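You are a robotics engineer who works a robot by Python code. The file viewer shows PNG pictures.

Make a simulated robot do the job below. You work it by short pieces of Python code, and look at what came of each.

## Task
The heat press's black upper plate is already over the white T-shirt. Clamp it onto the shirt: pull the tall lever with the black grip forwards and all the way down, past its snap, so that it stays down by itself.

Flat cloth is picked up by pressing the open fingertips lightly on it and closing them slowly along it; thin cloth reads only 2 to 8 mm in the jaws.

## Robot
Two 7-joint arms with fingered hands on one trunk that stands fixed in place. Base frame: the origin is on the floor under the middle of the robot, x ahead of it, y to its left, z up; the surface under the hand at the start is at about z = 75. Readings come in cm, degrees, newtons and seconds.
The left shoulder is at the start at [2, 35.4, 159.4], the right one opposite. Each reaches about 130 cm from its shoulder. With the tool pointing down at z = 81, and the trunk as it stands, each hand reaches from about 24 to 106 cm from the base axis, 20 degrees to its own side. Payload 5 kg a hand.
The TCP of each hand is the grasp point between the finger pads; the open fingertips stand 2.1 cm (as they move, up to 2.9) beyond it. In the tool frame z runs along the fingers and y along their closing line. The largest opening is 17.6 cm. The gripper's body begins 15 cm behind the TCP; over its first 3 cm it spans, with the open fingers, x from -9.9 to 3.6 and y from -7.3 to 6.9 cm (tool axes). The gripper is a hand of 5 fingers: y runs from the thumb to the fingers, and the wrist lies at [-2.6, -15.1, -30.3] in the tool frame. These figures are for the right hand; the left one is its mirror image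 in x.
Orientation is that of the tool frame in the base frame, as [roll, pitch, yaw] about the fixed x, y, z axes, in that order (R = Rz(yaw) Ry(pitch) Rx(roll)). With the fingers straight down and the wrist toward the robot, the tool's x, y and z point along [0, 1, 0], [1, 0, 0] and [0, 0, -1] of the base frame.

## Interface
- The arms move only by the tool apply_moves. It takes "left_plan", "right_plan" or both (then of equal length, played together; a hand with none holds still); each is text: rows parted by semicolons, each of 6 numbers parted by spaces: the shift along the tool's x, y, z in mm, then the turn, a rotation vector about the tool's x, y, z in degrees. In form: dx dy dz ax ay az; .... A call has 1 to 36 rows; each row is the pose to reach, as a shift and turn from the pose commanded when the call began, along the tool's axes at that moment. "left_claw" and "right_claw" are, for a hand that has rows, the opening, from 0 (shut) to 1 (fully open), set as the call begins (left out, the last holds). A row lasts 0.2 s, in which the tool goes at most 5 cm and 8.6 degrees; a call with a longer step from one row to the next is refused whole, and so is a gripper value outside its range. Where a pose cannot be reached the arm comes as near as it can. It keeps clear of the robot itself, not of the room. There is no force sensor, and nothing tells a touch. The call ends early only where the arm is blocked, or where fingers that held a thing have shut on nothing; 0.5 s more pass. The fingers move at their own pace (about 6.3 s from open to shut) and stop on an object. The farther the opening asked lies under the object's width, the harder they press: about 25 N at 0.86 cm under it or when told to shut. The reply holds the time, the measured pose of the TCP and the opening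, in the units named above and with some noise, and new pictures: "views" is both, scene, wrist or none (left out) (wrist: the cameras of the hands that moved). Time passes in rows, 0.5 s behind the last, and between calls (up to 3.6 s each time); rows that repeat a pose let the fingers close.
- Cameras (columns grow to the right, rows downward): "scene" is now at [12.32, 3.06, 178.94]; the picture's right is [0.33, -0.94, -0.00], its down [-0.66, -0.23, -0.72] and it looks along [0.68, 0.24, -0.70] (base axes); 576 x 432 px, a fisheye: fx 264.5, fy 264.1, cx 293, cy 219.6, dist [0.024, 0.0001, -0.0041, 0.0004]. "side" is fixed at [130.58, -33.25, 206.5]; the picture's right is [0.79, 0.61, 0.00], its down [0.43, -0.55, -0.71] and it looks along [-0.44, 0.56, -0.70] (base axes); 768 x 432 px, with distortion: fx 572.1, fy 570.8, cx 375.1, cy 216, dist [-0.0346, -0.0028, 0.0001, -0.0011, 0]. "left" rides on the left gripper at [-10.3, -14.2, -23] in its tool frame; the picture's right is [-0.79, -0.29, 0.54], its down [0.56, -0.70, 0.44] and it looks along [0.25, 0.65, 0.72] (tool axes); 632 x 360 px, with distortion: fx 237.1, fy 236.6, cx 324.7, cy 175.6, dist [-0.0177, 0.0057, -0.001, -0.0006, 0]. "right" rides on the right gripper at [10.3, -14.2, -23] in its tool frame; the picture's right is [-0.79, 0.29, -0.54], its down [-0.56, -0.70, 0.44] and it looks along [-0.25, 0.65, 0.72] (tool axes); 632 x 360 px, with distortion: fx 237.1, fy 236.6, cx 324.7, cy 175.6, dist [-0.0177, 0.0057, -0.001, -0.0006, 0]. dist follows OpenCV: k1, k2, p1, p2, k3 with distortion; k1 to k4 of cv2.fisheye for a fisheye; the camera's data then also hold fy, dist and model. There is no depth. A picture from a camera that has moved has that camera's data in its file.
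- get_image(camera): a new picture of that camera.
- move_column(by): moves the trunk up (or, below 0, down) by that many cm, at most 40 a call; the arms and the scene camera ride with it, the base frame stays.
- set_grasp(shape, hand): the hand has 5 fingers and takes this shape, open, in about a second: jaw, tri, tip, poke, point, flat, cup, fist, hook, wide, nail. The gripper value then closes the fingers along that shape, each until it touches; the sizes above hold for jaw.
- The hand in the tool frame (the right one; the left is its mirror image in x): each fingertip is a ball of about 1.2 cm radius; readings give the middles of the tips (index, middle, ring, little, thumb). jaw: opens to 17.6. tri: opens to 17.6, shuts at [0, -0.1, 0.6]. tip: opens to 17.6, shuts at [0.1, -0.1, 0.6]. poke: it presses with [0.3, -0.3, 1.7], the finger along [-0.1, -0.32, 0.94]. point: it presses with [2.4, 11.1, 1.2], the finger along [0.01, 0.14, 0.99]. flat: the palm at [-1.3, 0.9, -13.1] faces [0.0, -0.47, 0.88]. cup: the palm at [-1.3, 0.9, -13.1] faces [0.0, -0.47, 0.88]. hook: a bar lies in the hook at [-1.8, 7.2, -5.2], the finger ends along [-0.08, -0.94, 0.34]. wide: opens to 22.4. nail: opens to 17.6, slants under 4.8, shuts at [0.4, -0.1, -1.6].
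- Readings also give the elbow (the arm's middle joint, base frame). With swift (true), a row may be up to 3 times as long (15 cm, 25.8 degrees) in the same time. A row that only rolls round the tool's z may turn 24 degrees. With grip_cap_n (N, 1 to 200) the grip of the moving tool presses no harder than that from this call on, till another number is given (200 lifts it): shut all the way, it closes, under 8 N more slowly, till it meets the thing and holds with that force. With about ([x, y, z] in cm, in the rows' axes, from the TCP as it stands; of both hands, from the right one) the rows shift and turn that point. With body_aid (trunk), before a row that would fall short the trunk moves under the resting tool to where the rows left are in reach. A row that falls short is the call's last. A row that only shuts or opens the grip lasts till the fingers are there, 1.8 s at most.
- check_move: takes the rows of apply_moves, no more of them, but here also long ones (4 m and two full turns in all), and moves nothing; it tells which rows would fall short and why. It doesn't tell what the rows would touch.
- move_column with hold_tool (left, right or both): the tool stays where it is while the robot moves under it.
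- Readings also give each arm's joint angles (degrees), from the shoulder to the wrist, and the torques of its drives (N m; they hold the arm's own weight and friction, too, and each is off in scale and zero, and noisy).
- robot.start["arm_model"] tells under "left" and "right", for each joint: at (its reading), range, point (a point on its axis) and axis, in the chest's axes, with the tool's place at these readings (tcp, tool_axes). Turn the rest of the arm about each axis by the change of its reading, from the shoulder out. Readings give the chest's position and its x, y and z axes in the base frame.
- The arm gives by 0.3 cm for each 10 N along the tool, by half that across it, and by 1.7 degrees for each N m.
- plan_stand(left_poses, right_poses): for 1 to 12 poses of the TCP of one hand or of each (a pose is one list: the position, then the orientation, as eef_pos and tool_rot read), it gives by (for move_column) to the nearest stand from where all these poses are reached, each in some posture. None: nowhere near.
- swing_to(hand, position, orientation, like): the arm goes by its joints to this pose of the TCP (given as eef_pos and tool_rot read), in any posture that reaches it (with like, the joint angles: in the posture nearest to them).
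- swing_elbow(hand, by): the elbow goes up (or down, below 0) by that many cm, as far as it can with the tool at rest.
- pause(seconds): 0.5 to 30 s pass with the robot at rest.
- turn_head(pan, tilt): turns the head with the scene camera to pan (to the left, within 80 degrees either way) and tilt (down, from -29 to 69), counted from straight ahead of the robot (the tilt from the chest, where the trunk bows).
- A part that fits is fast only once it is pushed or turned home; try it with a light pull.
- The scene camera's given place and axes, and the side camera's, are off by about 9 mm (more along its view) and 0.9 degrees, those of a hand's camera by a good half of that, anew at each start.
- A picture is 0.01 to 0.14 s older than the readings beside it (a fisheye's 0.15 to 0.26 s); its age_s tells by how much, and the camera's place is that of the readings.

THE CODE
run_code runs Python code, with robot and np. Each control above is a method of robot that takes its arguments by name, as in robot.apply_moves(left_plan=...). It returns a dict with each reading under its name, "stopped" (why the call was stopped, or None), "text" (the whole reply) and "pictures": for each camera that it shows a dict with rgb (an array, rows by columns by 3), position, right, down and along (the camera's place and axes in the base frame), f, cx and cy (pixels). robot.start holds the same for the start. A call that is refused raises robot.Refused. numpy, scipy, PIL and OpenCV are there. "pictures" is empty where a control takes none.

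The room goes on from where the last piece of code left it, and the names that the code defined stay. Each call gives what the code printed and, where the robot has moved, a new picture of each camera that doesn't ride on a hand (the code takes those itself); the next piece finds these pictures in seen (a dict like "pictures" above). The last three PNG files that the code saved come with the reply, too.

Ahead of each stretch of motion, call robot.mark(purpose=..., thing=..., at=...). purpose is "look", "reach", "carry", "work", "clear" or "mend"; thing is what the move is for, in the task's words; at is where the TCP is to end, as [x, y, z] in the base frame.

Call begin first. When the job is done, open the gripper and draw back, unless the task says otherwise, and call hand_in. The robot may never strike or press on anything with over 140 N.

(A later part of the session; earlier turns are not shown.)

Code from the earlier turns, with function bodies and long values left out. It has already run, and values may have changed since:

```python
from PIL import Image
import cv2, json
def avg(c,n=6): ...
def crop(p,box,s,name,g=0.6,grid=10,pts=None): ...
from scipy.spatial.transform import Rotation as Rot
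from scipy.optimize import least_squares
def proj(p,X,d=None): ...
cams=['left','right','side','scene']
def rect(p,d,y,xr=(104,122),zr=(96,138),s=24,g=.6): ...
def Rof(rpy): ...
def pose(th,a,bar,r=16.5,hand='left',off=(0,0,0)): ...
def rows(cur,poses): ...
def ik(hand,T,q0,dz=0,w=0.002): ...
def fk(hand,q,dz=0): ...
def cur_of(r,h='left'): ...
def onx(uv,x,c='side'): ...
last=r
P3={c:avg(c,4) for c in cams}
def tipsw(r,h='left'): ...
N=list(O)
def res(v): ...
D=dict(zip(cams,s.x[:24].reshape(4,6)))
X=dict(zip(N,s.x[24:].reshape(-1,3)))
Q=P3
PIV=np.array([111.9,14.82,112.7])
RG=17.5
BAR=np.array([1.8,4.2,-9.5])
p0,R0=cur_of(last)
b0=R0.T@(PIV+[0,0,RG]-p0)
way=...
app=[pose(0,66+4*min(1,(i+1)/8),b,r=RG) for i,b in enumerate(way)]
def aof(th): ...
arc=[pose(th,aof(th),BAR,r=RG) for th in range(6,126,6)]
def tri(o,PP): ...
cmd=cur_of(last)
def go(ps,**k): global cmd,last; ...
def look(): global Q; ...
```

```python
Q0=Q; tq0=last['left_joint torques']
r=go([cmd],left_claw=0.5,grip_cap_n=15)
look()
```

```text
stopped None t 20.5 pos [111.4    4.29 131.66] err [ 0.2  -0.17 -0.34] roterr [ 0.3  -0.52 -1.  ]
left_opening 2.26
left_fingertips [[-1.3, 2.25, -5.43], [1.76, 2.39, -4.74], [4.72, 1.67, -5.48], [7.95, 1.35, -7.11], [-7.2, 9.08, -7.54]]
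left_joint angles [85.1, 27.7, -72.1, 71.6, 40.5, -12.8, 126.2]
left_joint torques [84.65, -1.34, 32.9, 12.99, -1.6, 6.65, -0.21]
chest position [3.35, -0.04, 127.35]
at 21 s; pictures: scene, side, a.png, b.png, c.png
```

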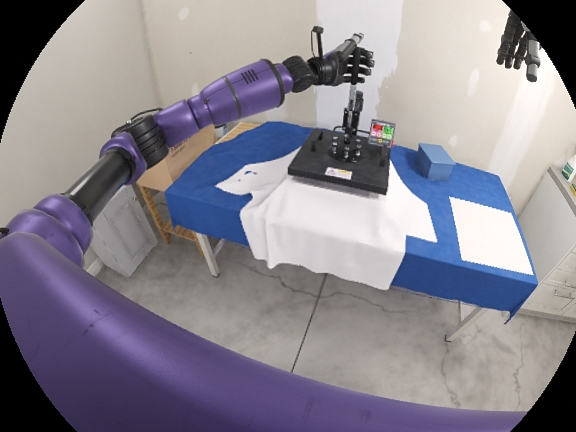

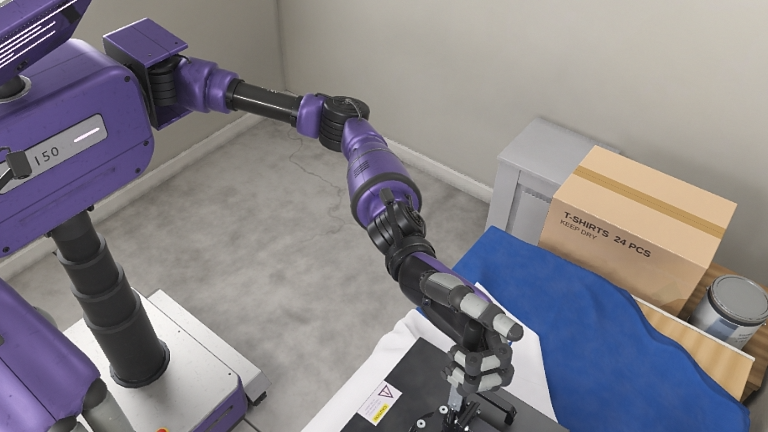

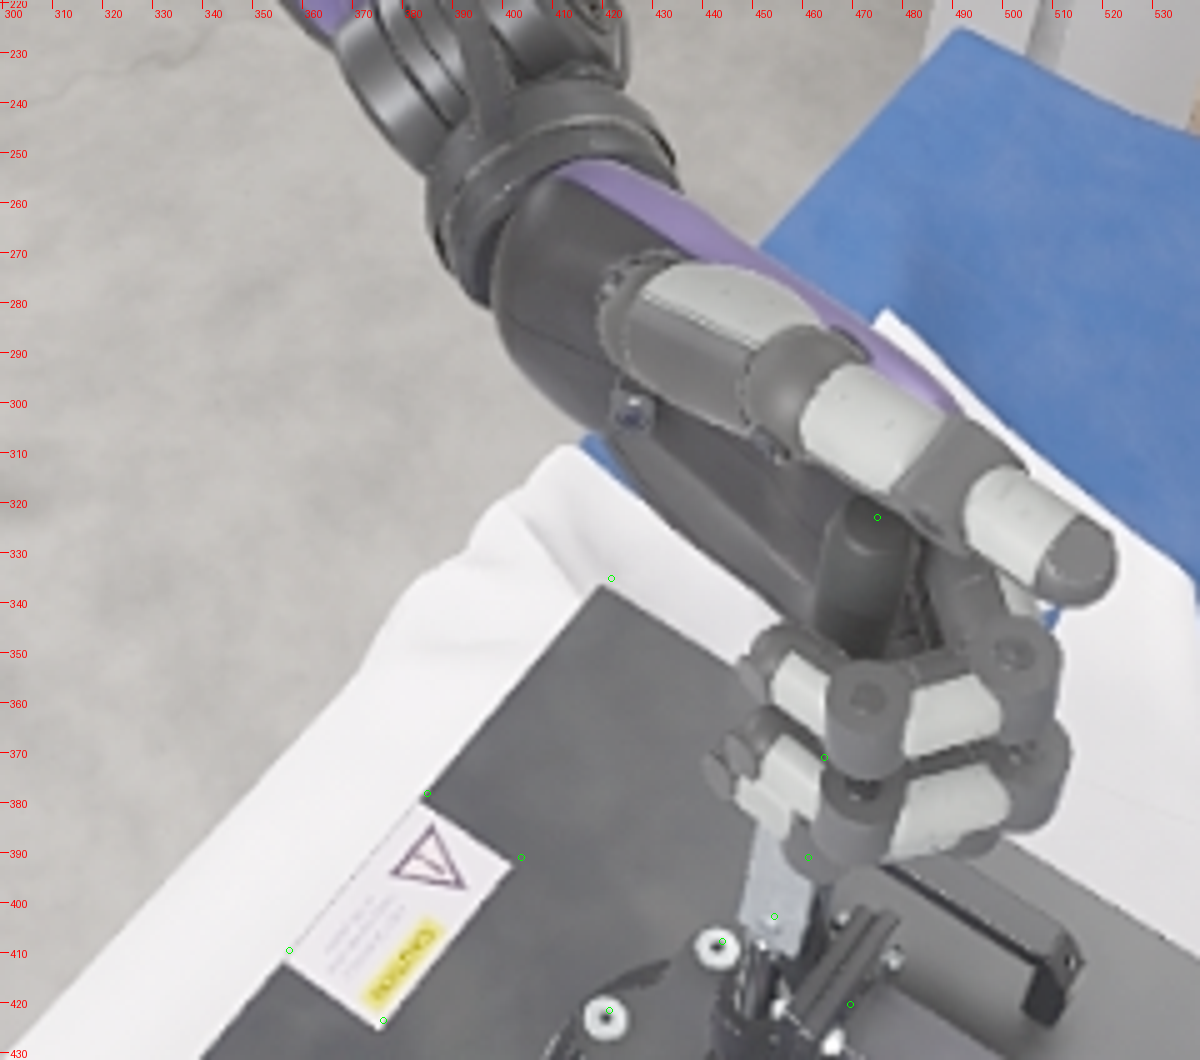

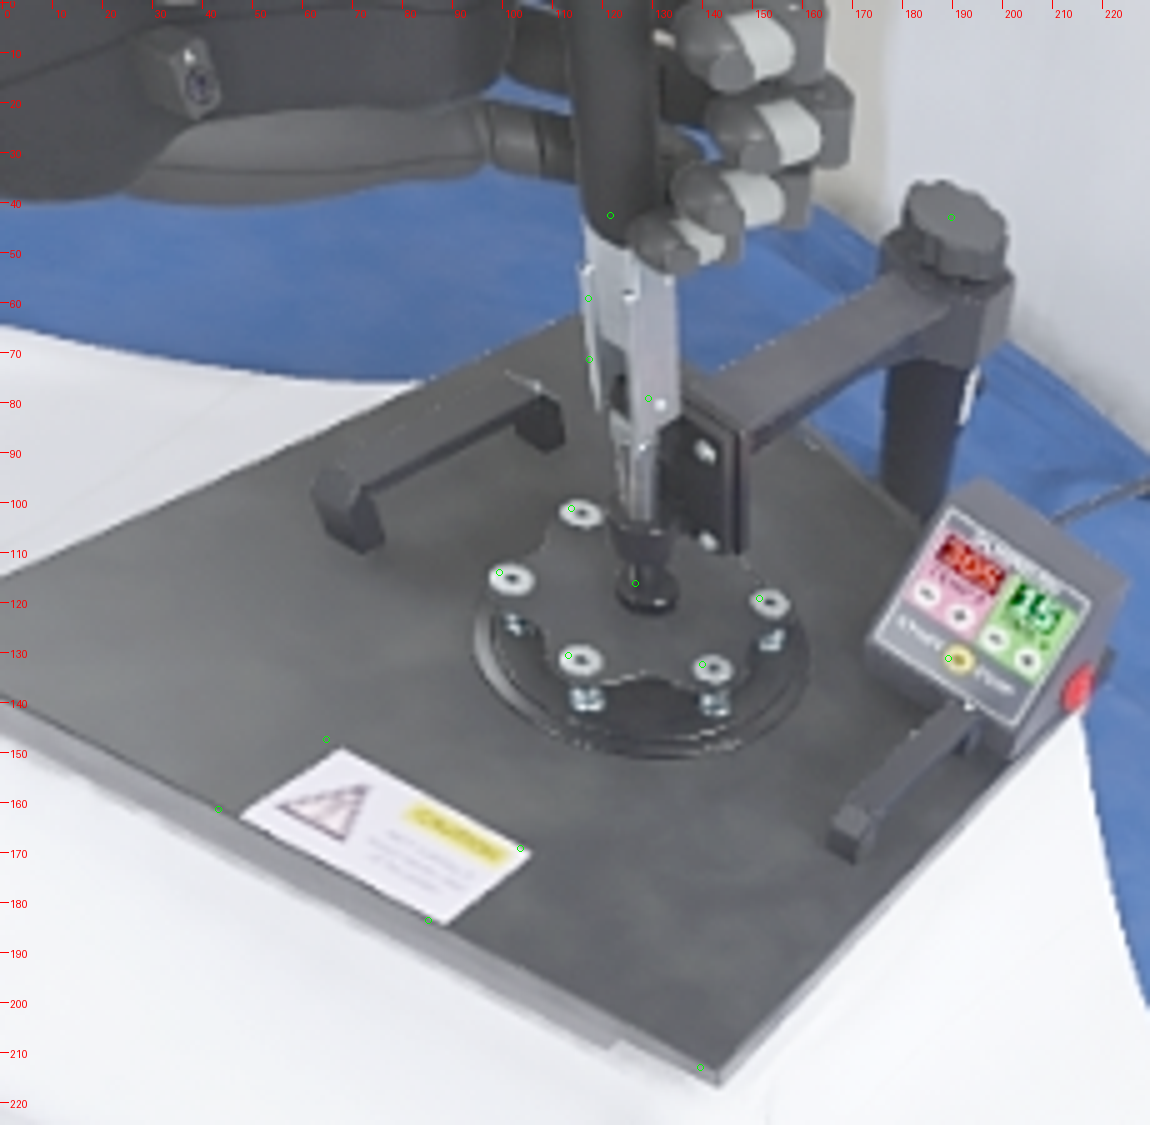

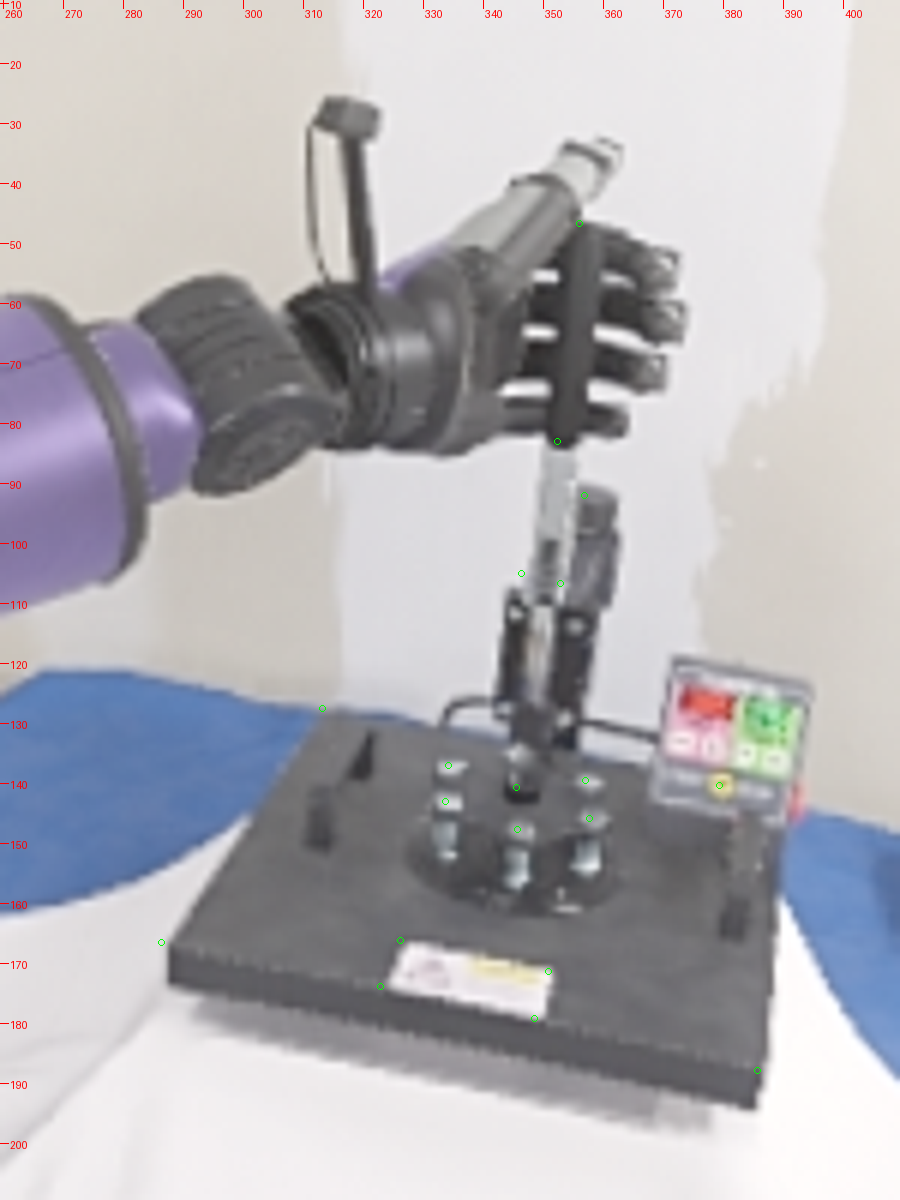

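```python
COL=np.array([135.5,15.0,0])
fe=['labFL','labFR','labBL','labBR','plFL','plFR','bF','bLF','bLB','bRF','bRB','yel']
def plate(Qn,init=(0,0)):
    def mv(W,v): return Rot.from_euler('z',v[0],degrees=True).apply(W-COL)+COL+[0,0,v[1]]
    data=[]
    for c in ['side','right','scene']:
        W=np.array([X[n] for n in fe]); a=proj(Q0[c],W,D[c]); h,w=Q0[c]['rgb'].shape[:2]
        ok=(a[:,0]>5)&(a[:,0]<w-5)&(a[:,1]>5)&(a[:,1]<h-5); W=W[ok]; a=a[ok].astype(np.float32)
        g=proj(Qn[c],mv(W,init),D[c]).astype(np.float32)
        b,st,er=cv2.calcOpticalFlowPyrLK(cv2.cvtColor(Q0[c]['rgb'],7),cv2.cvtColor(Qn[c]['rgb'],7),a,g,winSize=(11,11),maxLevel=1,flags=cv2.OPTFLOW_USE_INITIAL_FLOW)
        k=(st.ravel()>0)&(er.ravel()<14)
        if k.any(): data.append((c,W[k],b[k]))
    s=least_squares(lambda v:np.concatenate([(proj(Qn[c],mv(W,v),D[c])-b).ravel() for c,W,b in data]),init,loss='cauchy',f_scale=.4)
    print('swing deg, dz cm',s.x,'n',len(s.fun)//2,'med',np.median(np.abs(s.fun))); return s.x
pl=plate(Q)
p0,R0=cur_of(last)
for n,uv,x in [('itip',(456,352),-1.3),('iPIP',(502,350.5),-2.55),('iDIP',(473,359),-2.5),('mDIP',(472,377.5),.6),('top',(473.5,324.5),-3.7)]:
    print(n,onx(uv,x))
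for n,uv,x in [('ltip',(131,47),7.95),('lDIP',(143,45),7.95),('rtip',(140,39),4.72),('rDIP',(155,38),4.72)]:
    print(n,onx(uv,x,'right'))
crop(Q['left'],(150,60,400,300),5,'a.png',g=.5)
```

```text
swing deg, dz cm [ 0.61 -0.02] n 31 med 0.0855136783837196
itip [ 2.3  -5.57]
iPIP [ 8.63 -7.25]
iDIP [ 4.96 -4.48]
mDIP [ 5.45 -3.39]
top [ 3.74 -9.49]
ltip [ 1.88 -7.28]
lDIP [ 3.86 -5.98]
rtip [ 1.56 -5.6 ]
rDIP [ 3.7  -3.87]
at 21 s; pictures: a.png
```

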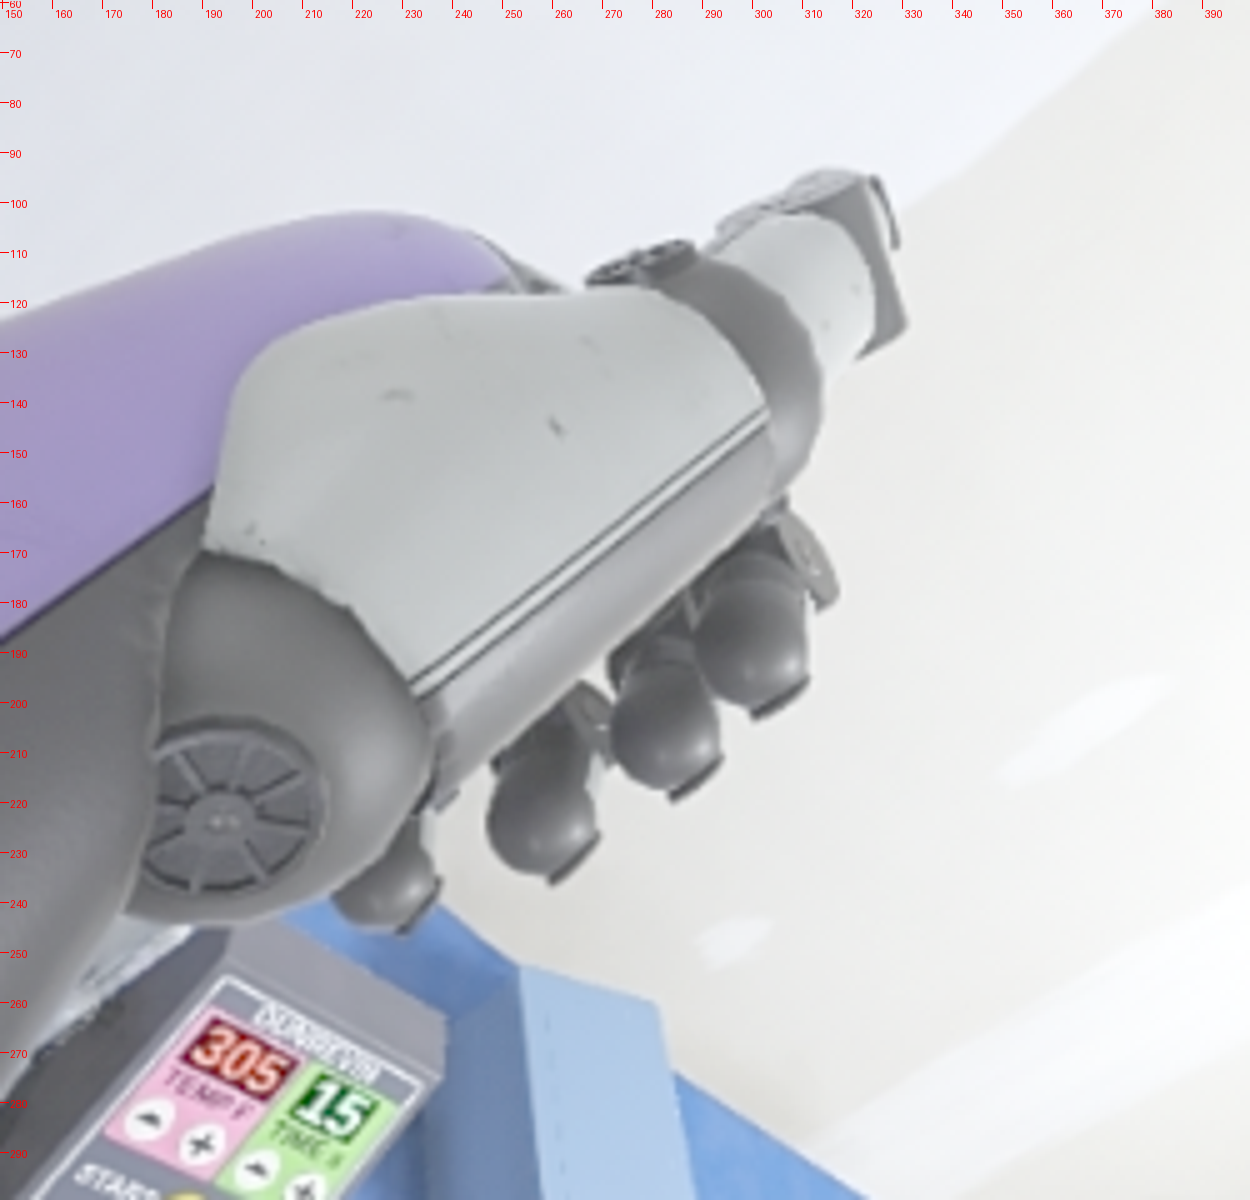

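```python
BAR=np.array([1.7,3.85,-9.0])
ths=[2,6,11,16,21,26,31,36,41,45]
ps=[pose(t,aof(t),BAR,r=RG) for t in ths]
robot.mark(purpose='work',thing='tall lever with the black grip',at=[round(float(v),1) for v in ps[-1][0]])
r=go(ps,grip_cap_n=60)
def look(th=None):
    global Q
    Q={c:avg(c,3) for c in cams}
    pts=np.array([X[n] for n in fe])
    if th is not None:
        t=np.radians(th); pts=np.vstack([pts,[PIV+k*np.array([-np.sin(t),0,np.cos(t)]) for k in (0,4.5,9.1,14,18,22.9)]])
    crop(Q['side'],(300,240,540,432),5,'a.png',pts=proj(Q['side'],pts,D['side']))
    crop(Q['right'],(0,0,230,225),5,'b.png',pts=proj(Q['right'],pts,D['right']))
    crop(Q['scene'],(260,30,410,210),6,'c.png',pts=proj(Q['scene'],pts,D['scene']))
look(45); pl=plate(Q,(0.5,-0.8))
```

```text
stopped None t 23.0 pos [ 94.21   6.38 122.05] err [-0.15 -0.41 -0.26] roterr [ 0.38 -0.7  -0.38]
left_opening 2.22
left_fingertips [[-1.29, 2.05, -5.58], [1.81, 2.24, -4.79], [4.77, 1.68, -5.6], [7.74, 1.54, -7.05], [-6.88, 9.13, -7.54]]
left_joint angles [83.2, 32.0, -85.9, 61.6, 22.5, 48.0, 111.9]
left_joint torques [77.85, 3.05, 32.71, 7.04, 4.19, 2.63, 0.3]
chest position [3.29, -0.05, 127.35]
swing deg, dz cm [-0.18 -1.49] n 27 med 0.0734036859990681
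at 23 s; pictures: scene, side, a.png, b.png, c.png
```

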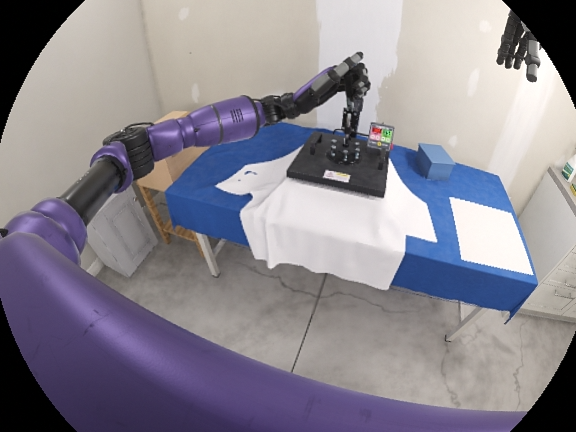

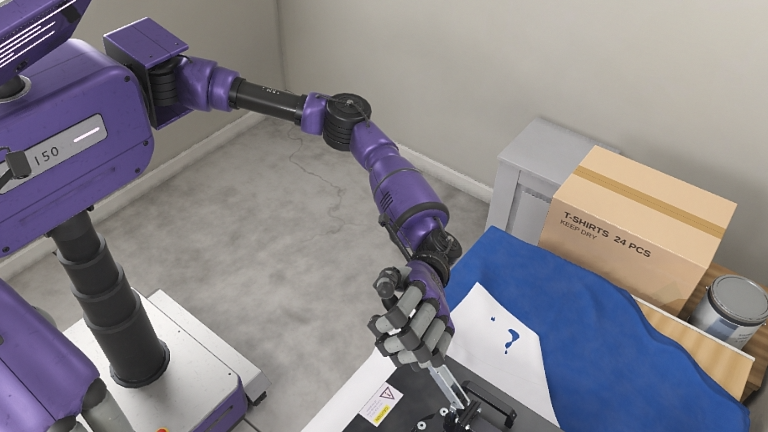

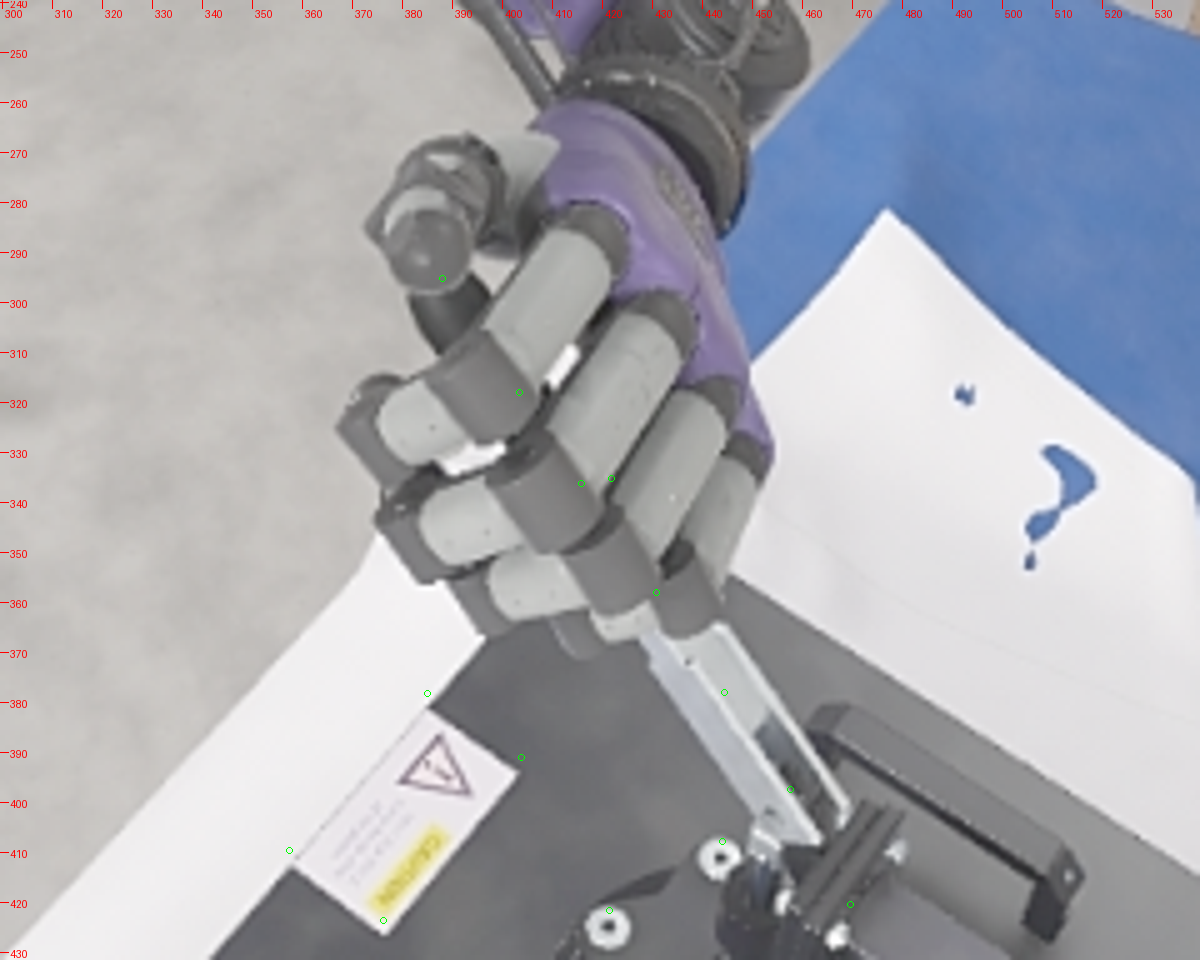

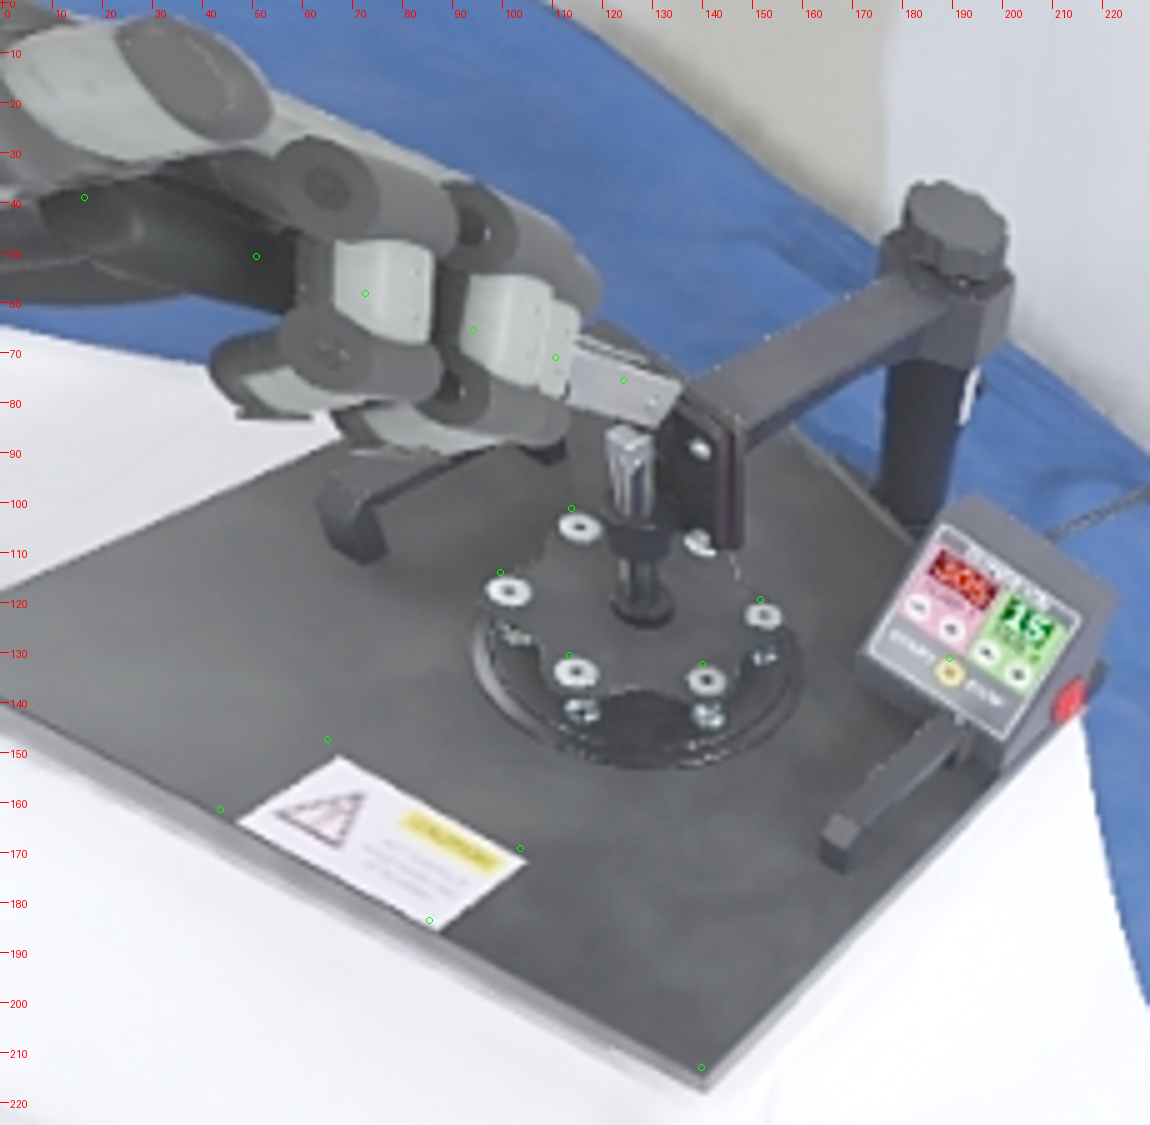

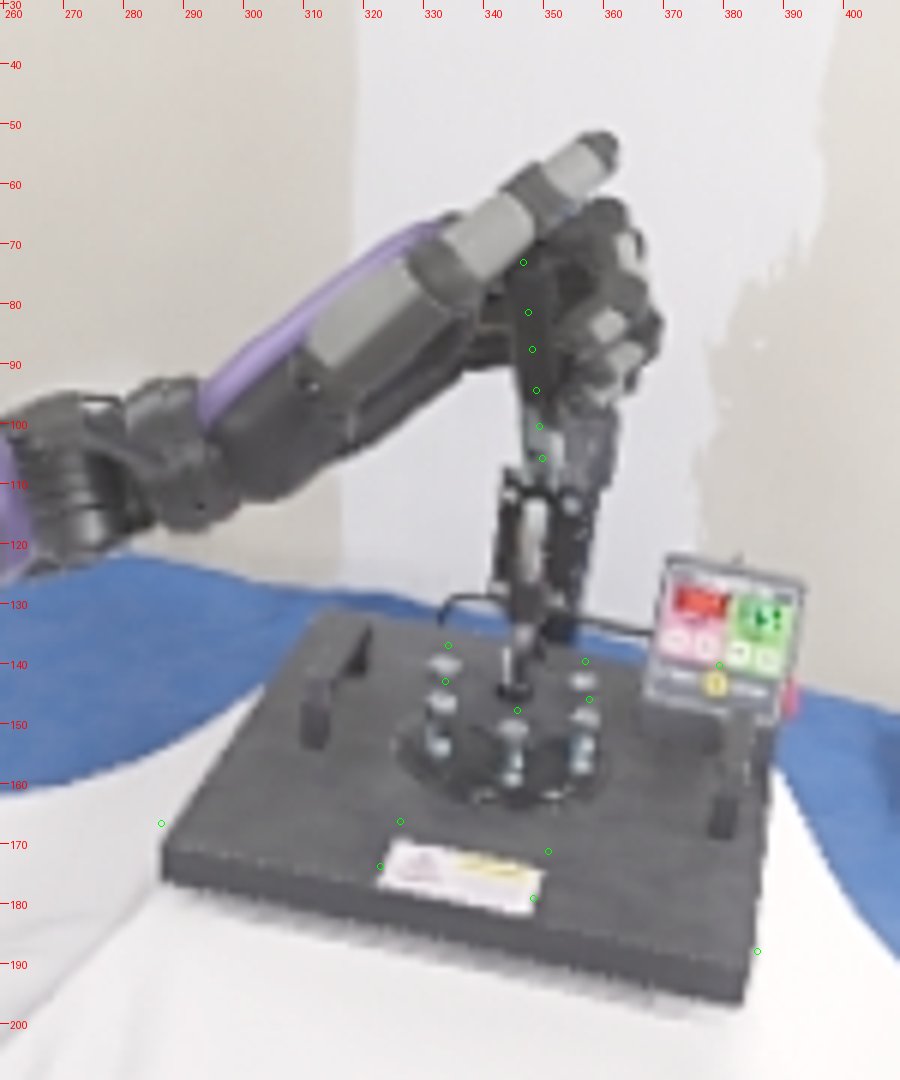

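```python
RG=17.8; OFF=(0,-0.25,0)
ths=[48,53,58,63,68,72,75,78,80]
ps=[pose(t,aof(t),BAR,r=RG,off=OFF) for t in ths]
robot.mark(purpose='work',thing='tall lever with the black grip',at=[round(float(v),1) for v in ps[-1][0]])
r=go(ps)
def barerr():
    p,R=cur_of(last); print('bar err',p+R@BAR-cmd[0]-cmd[1]@BAR)
barerr(); look(80); pl=plate(Q,(0,-2.2))
```

```text
stopped None t 25.3 pos [ 91.2    9.54 108.23] err [-0.03 -0.08  0.46] roterr [ 0.33  0.1  -1.06]
left_opening 2.23
left_fingertips [[-1.31, 2.25, -5.47], [1.81, 2.24, -4.79], [4.77, 1.68, -5.6], [7.89, 1.5, -7.13], [-6.88, 9.13, -7.54]]
left_joint angles [86.0, 26.2, -91.7, 45.0, 1.6, 72.2, 90.9]
left_joint torques [66.27, 1.27, 17.53, 4.41, 1.96, 1.51, 0.28]
chest position [3.19, 0.02, 127.37]
bar err [ 0.07 -0.19  0.48]
swing deg, dz cm [-0.21 -2.57] n 24 med 0.2767430299176965
at 25 s; pictures: scene, side, a.png, b.png, c.png
```

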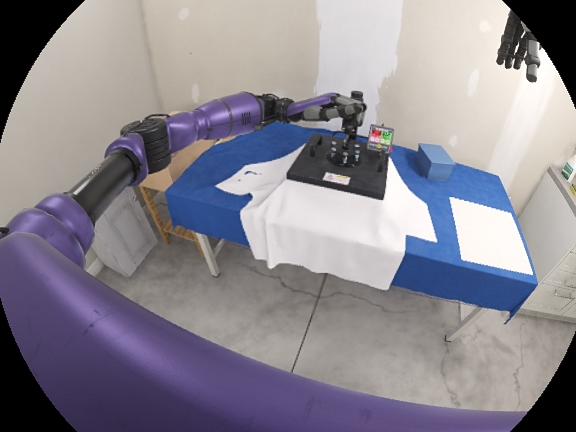

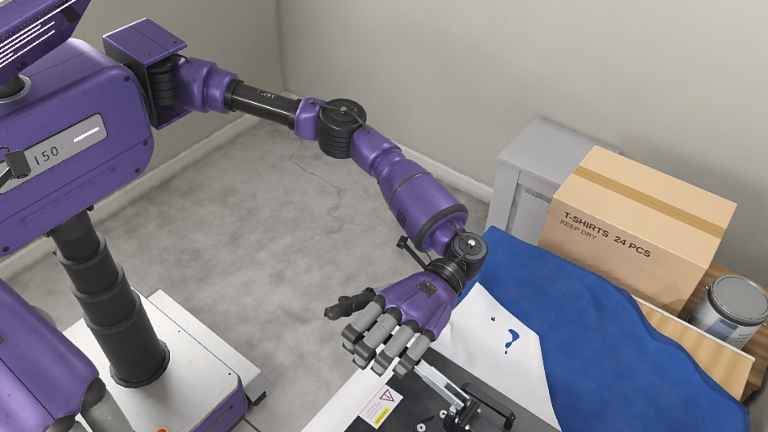

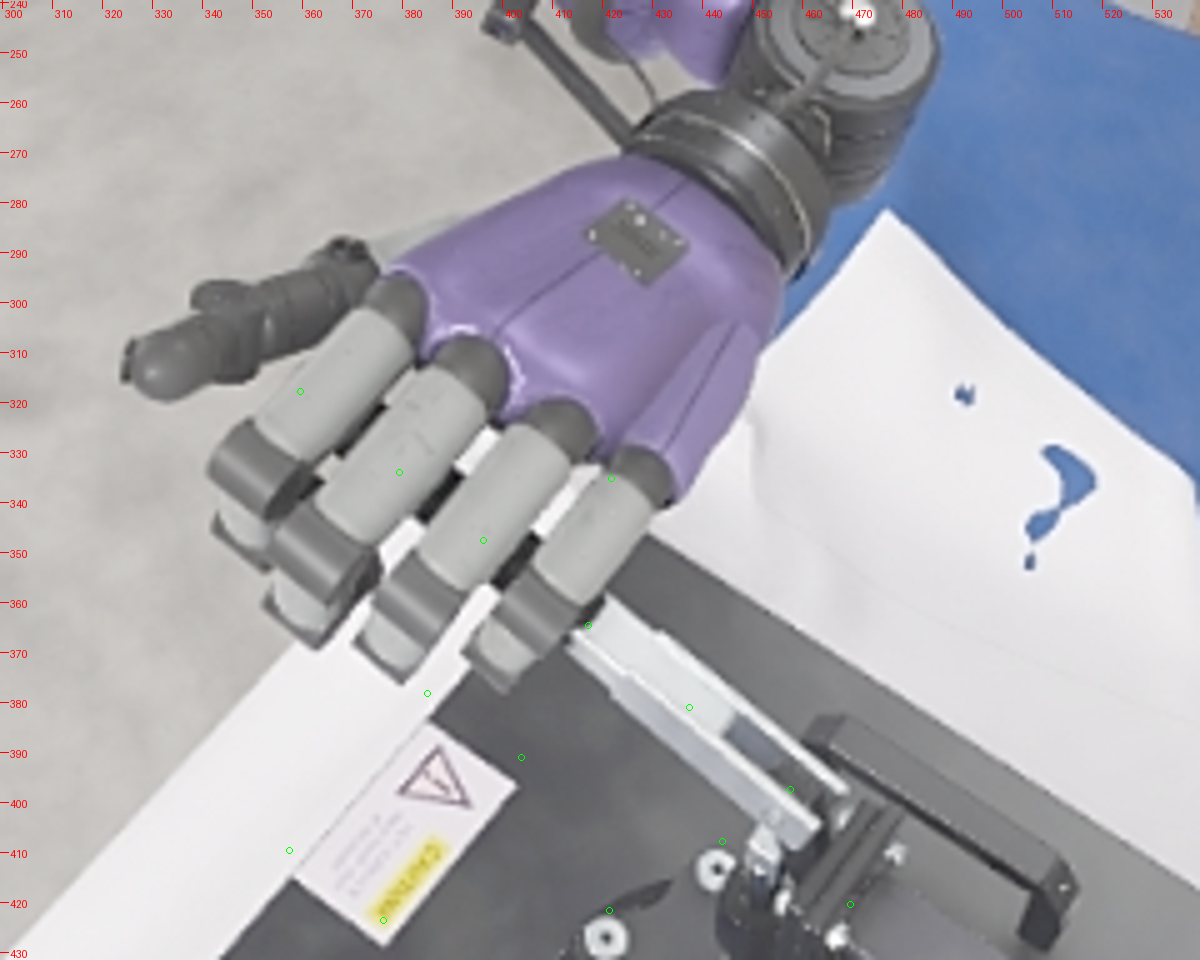

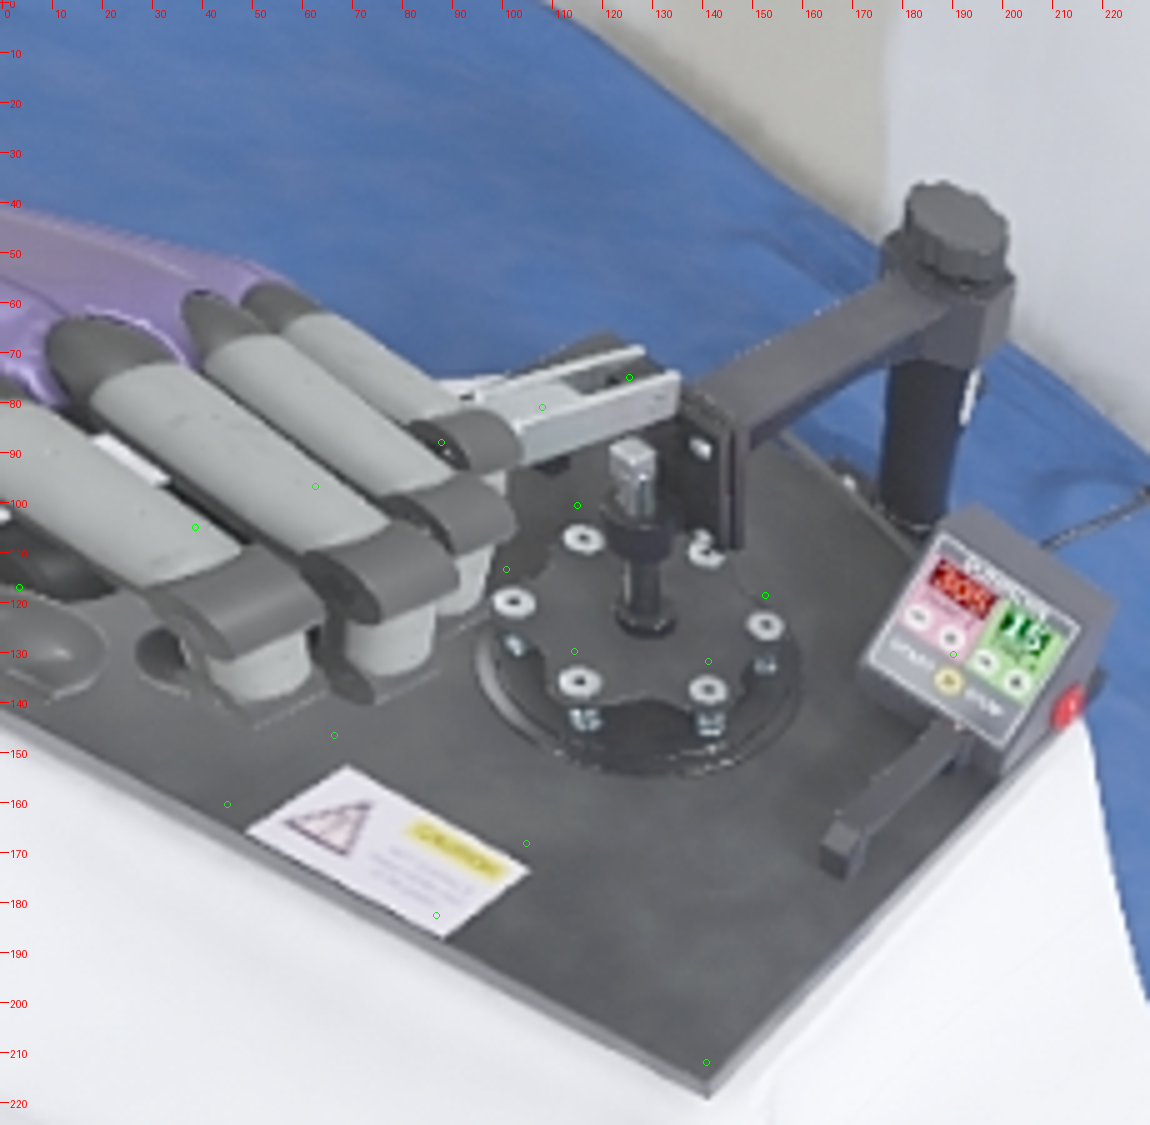

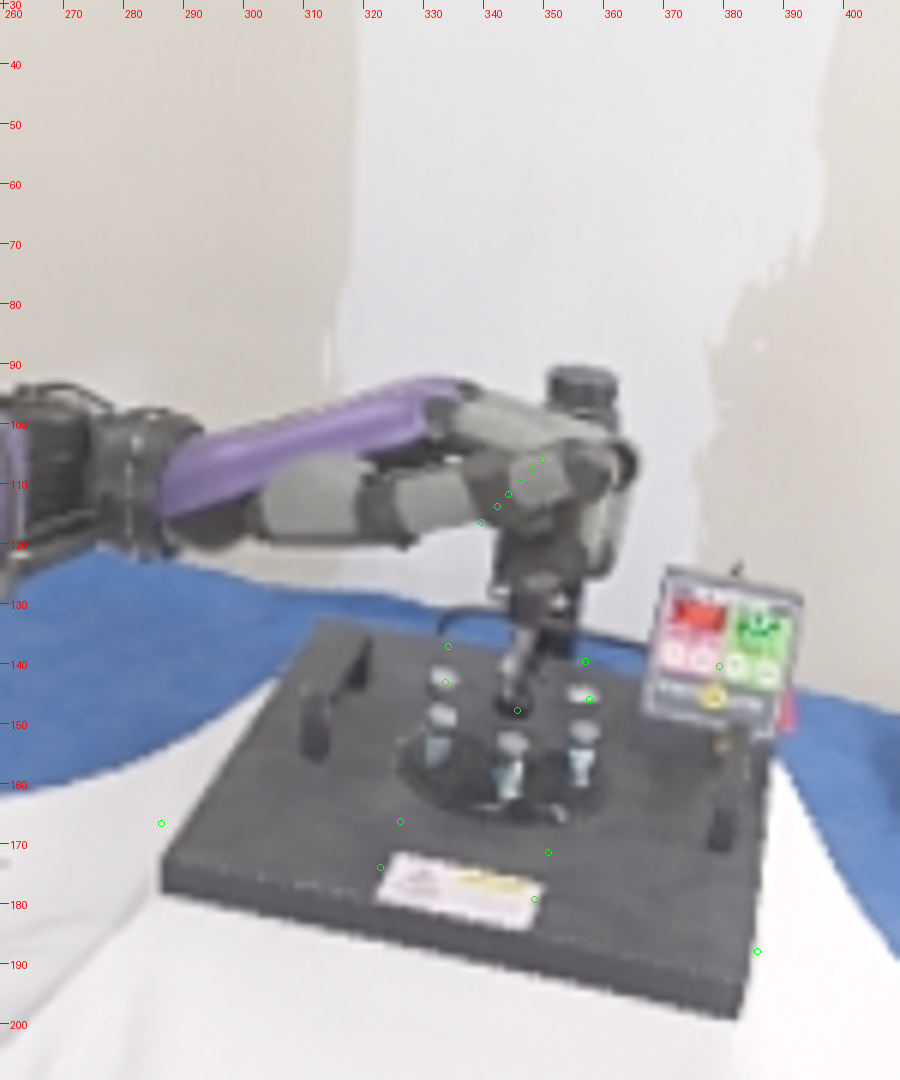

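```python
OFF=(0,-0.35,0)
ps=[pose(t,aof(t),BAR,r=RG,off=OFF) for t in [82,84,86]]
robot.mark(purpose='work',thing='tall lever with the black grip',at=[round(float(v),1) for v in ps[-1][0]])
r=go(ps); barerr(); look(86); pl=plate(Q,(0,-2.7))
def rv(): Image.fromarray(np.hstack([rect(Q[c],D[c],13.65,xr=(96,118),zr=(102,122),s=30) for c in ['right','side']])).save('c.png')
rv()
```

```text
stopped None t 26.3 pos [ 91.86  10.26 106.31] err [0.02 0.21 0.96] roterr [ 0.41  0.69 -1.53]
left_opening 2.23
left_fingertips [[-1.3, 2.3, -5.5], [1.81, 2.24, -4.79], [4.77, 1.68, -5.6], [7.81, 1.5, -7.09], [-6.88, 9.13, -7.54]]
left_joint angles [86.5, 25.5, -92.5, 43.4, -1.5, 73.3, 86.6]
left_joint torques [61.68, -0.27, 13.5, 3.74, 0.07, -0.17, -0.06]
chest position [3.1, 0.01, 127.4]
bar err [0.24 0.08 0.96]
swing deg, dz cm [-0.21 -2.56] n 21 med 0.21380935974433157
at 26 s; pictures: scene, side, a.png, b.png, c.png
```

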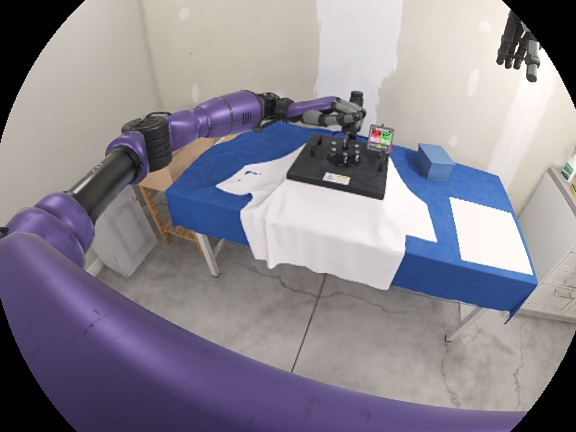

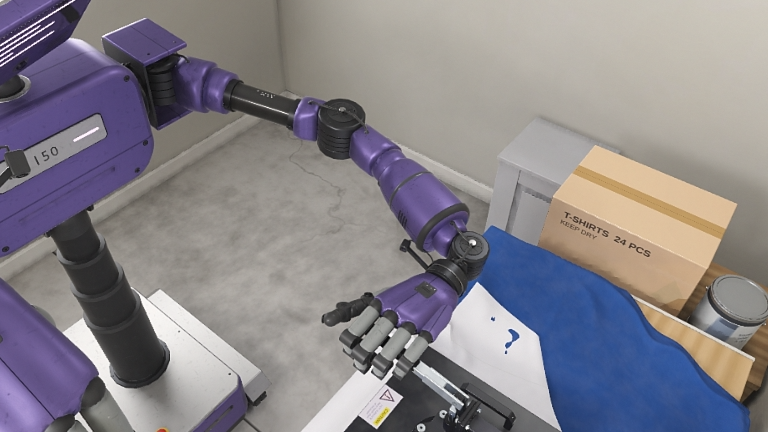

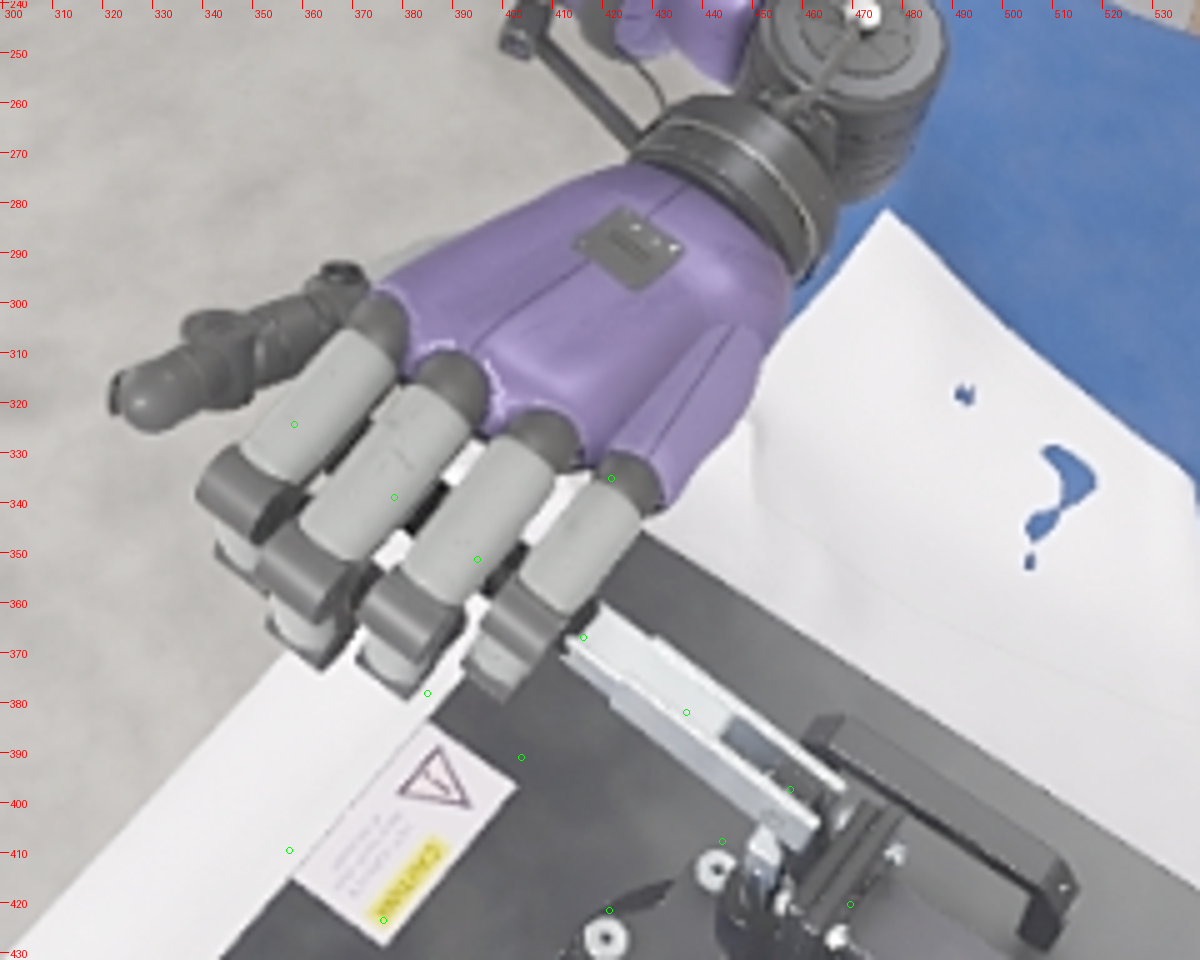

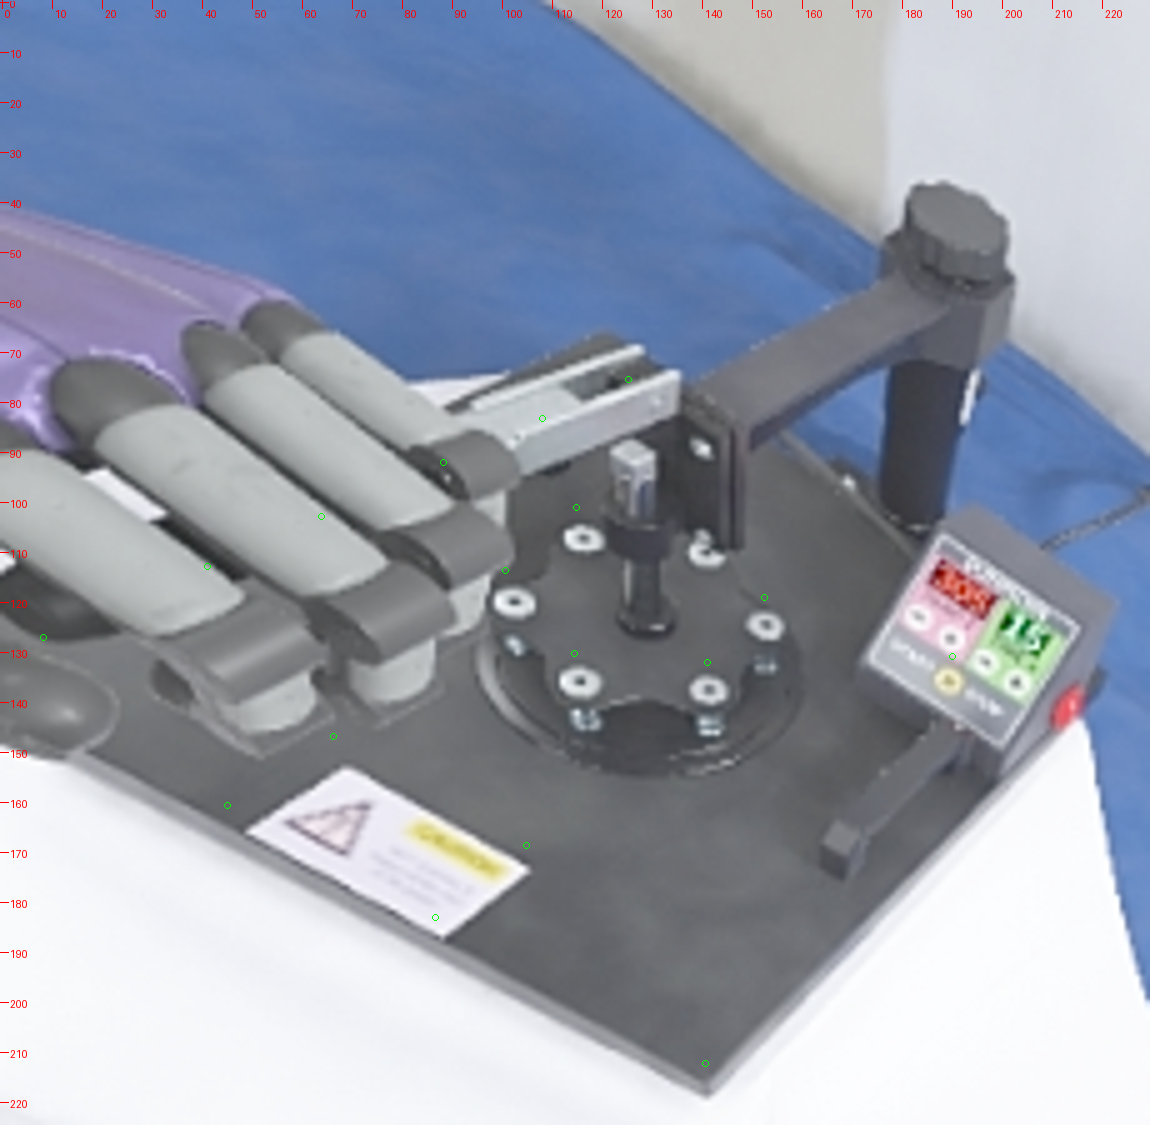

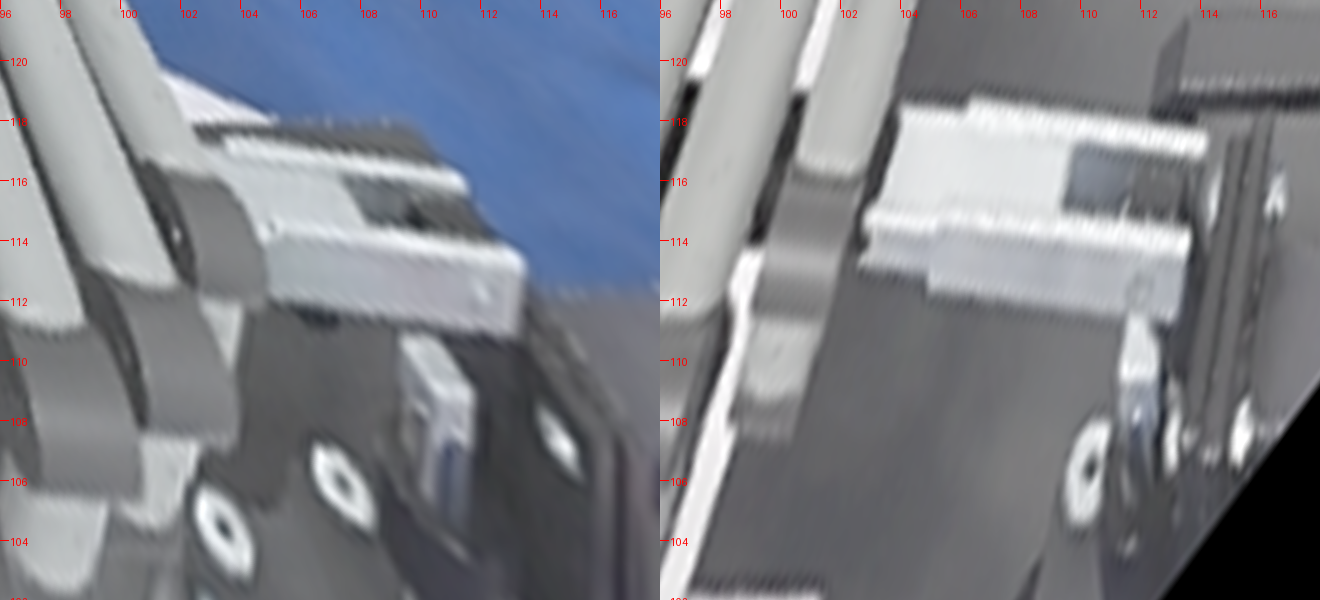

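```python
ps=[pose(t,aof(t),BAR,r=RG,off=OFF) for t in [88,90,92]]
robot.mark(purpose='work',thing='tall lever with the black grip',at=[round(float(v),1) for v in ps[-1][0]])
r=go(ps); barerr(); look(92); pl=plate(Q,(0,-2.7)); rv()
```

```text
stopped None t 27.5 pos [ 92.56  10.22 104.72] err [-0.16  0.17  1.43] roterr [ 1.41  1.49 -0.77]
left_opening 2.23
left_fingertips [[-1.29, 2.45, -5.5], [1.78, 2.24, -4.89], [4.77, 1.68, -5.6], [7.8, 1.39, -7.18], [-6.88, 9.13, -7.54]]
left_joint angles [85.8, 25.7, -91.9, 43.9, -2.9, 71.9, 81.5]
left_joint torques [51.29, -1.54, 6.95, 2.0, -2.81, -0.65, -0.92]
chest position [3.05, -0.03, 127.46]
bar err [ 0.13 -0.07  1.5 ]
swing deg, dz cm [-0.22 -2.61] n 22 med 0.24971159488161732
at 27 s; pictures: scene, side, a.png, b.png, c.png
```

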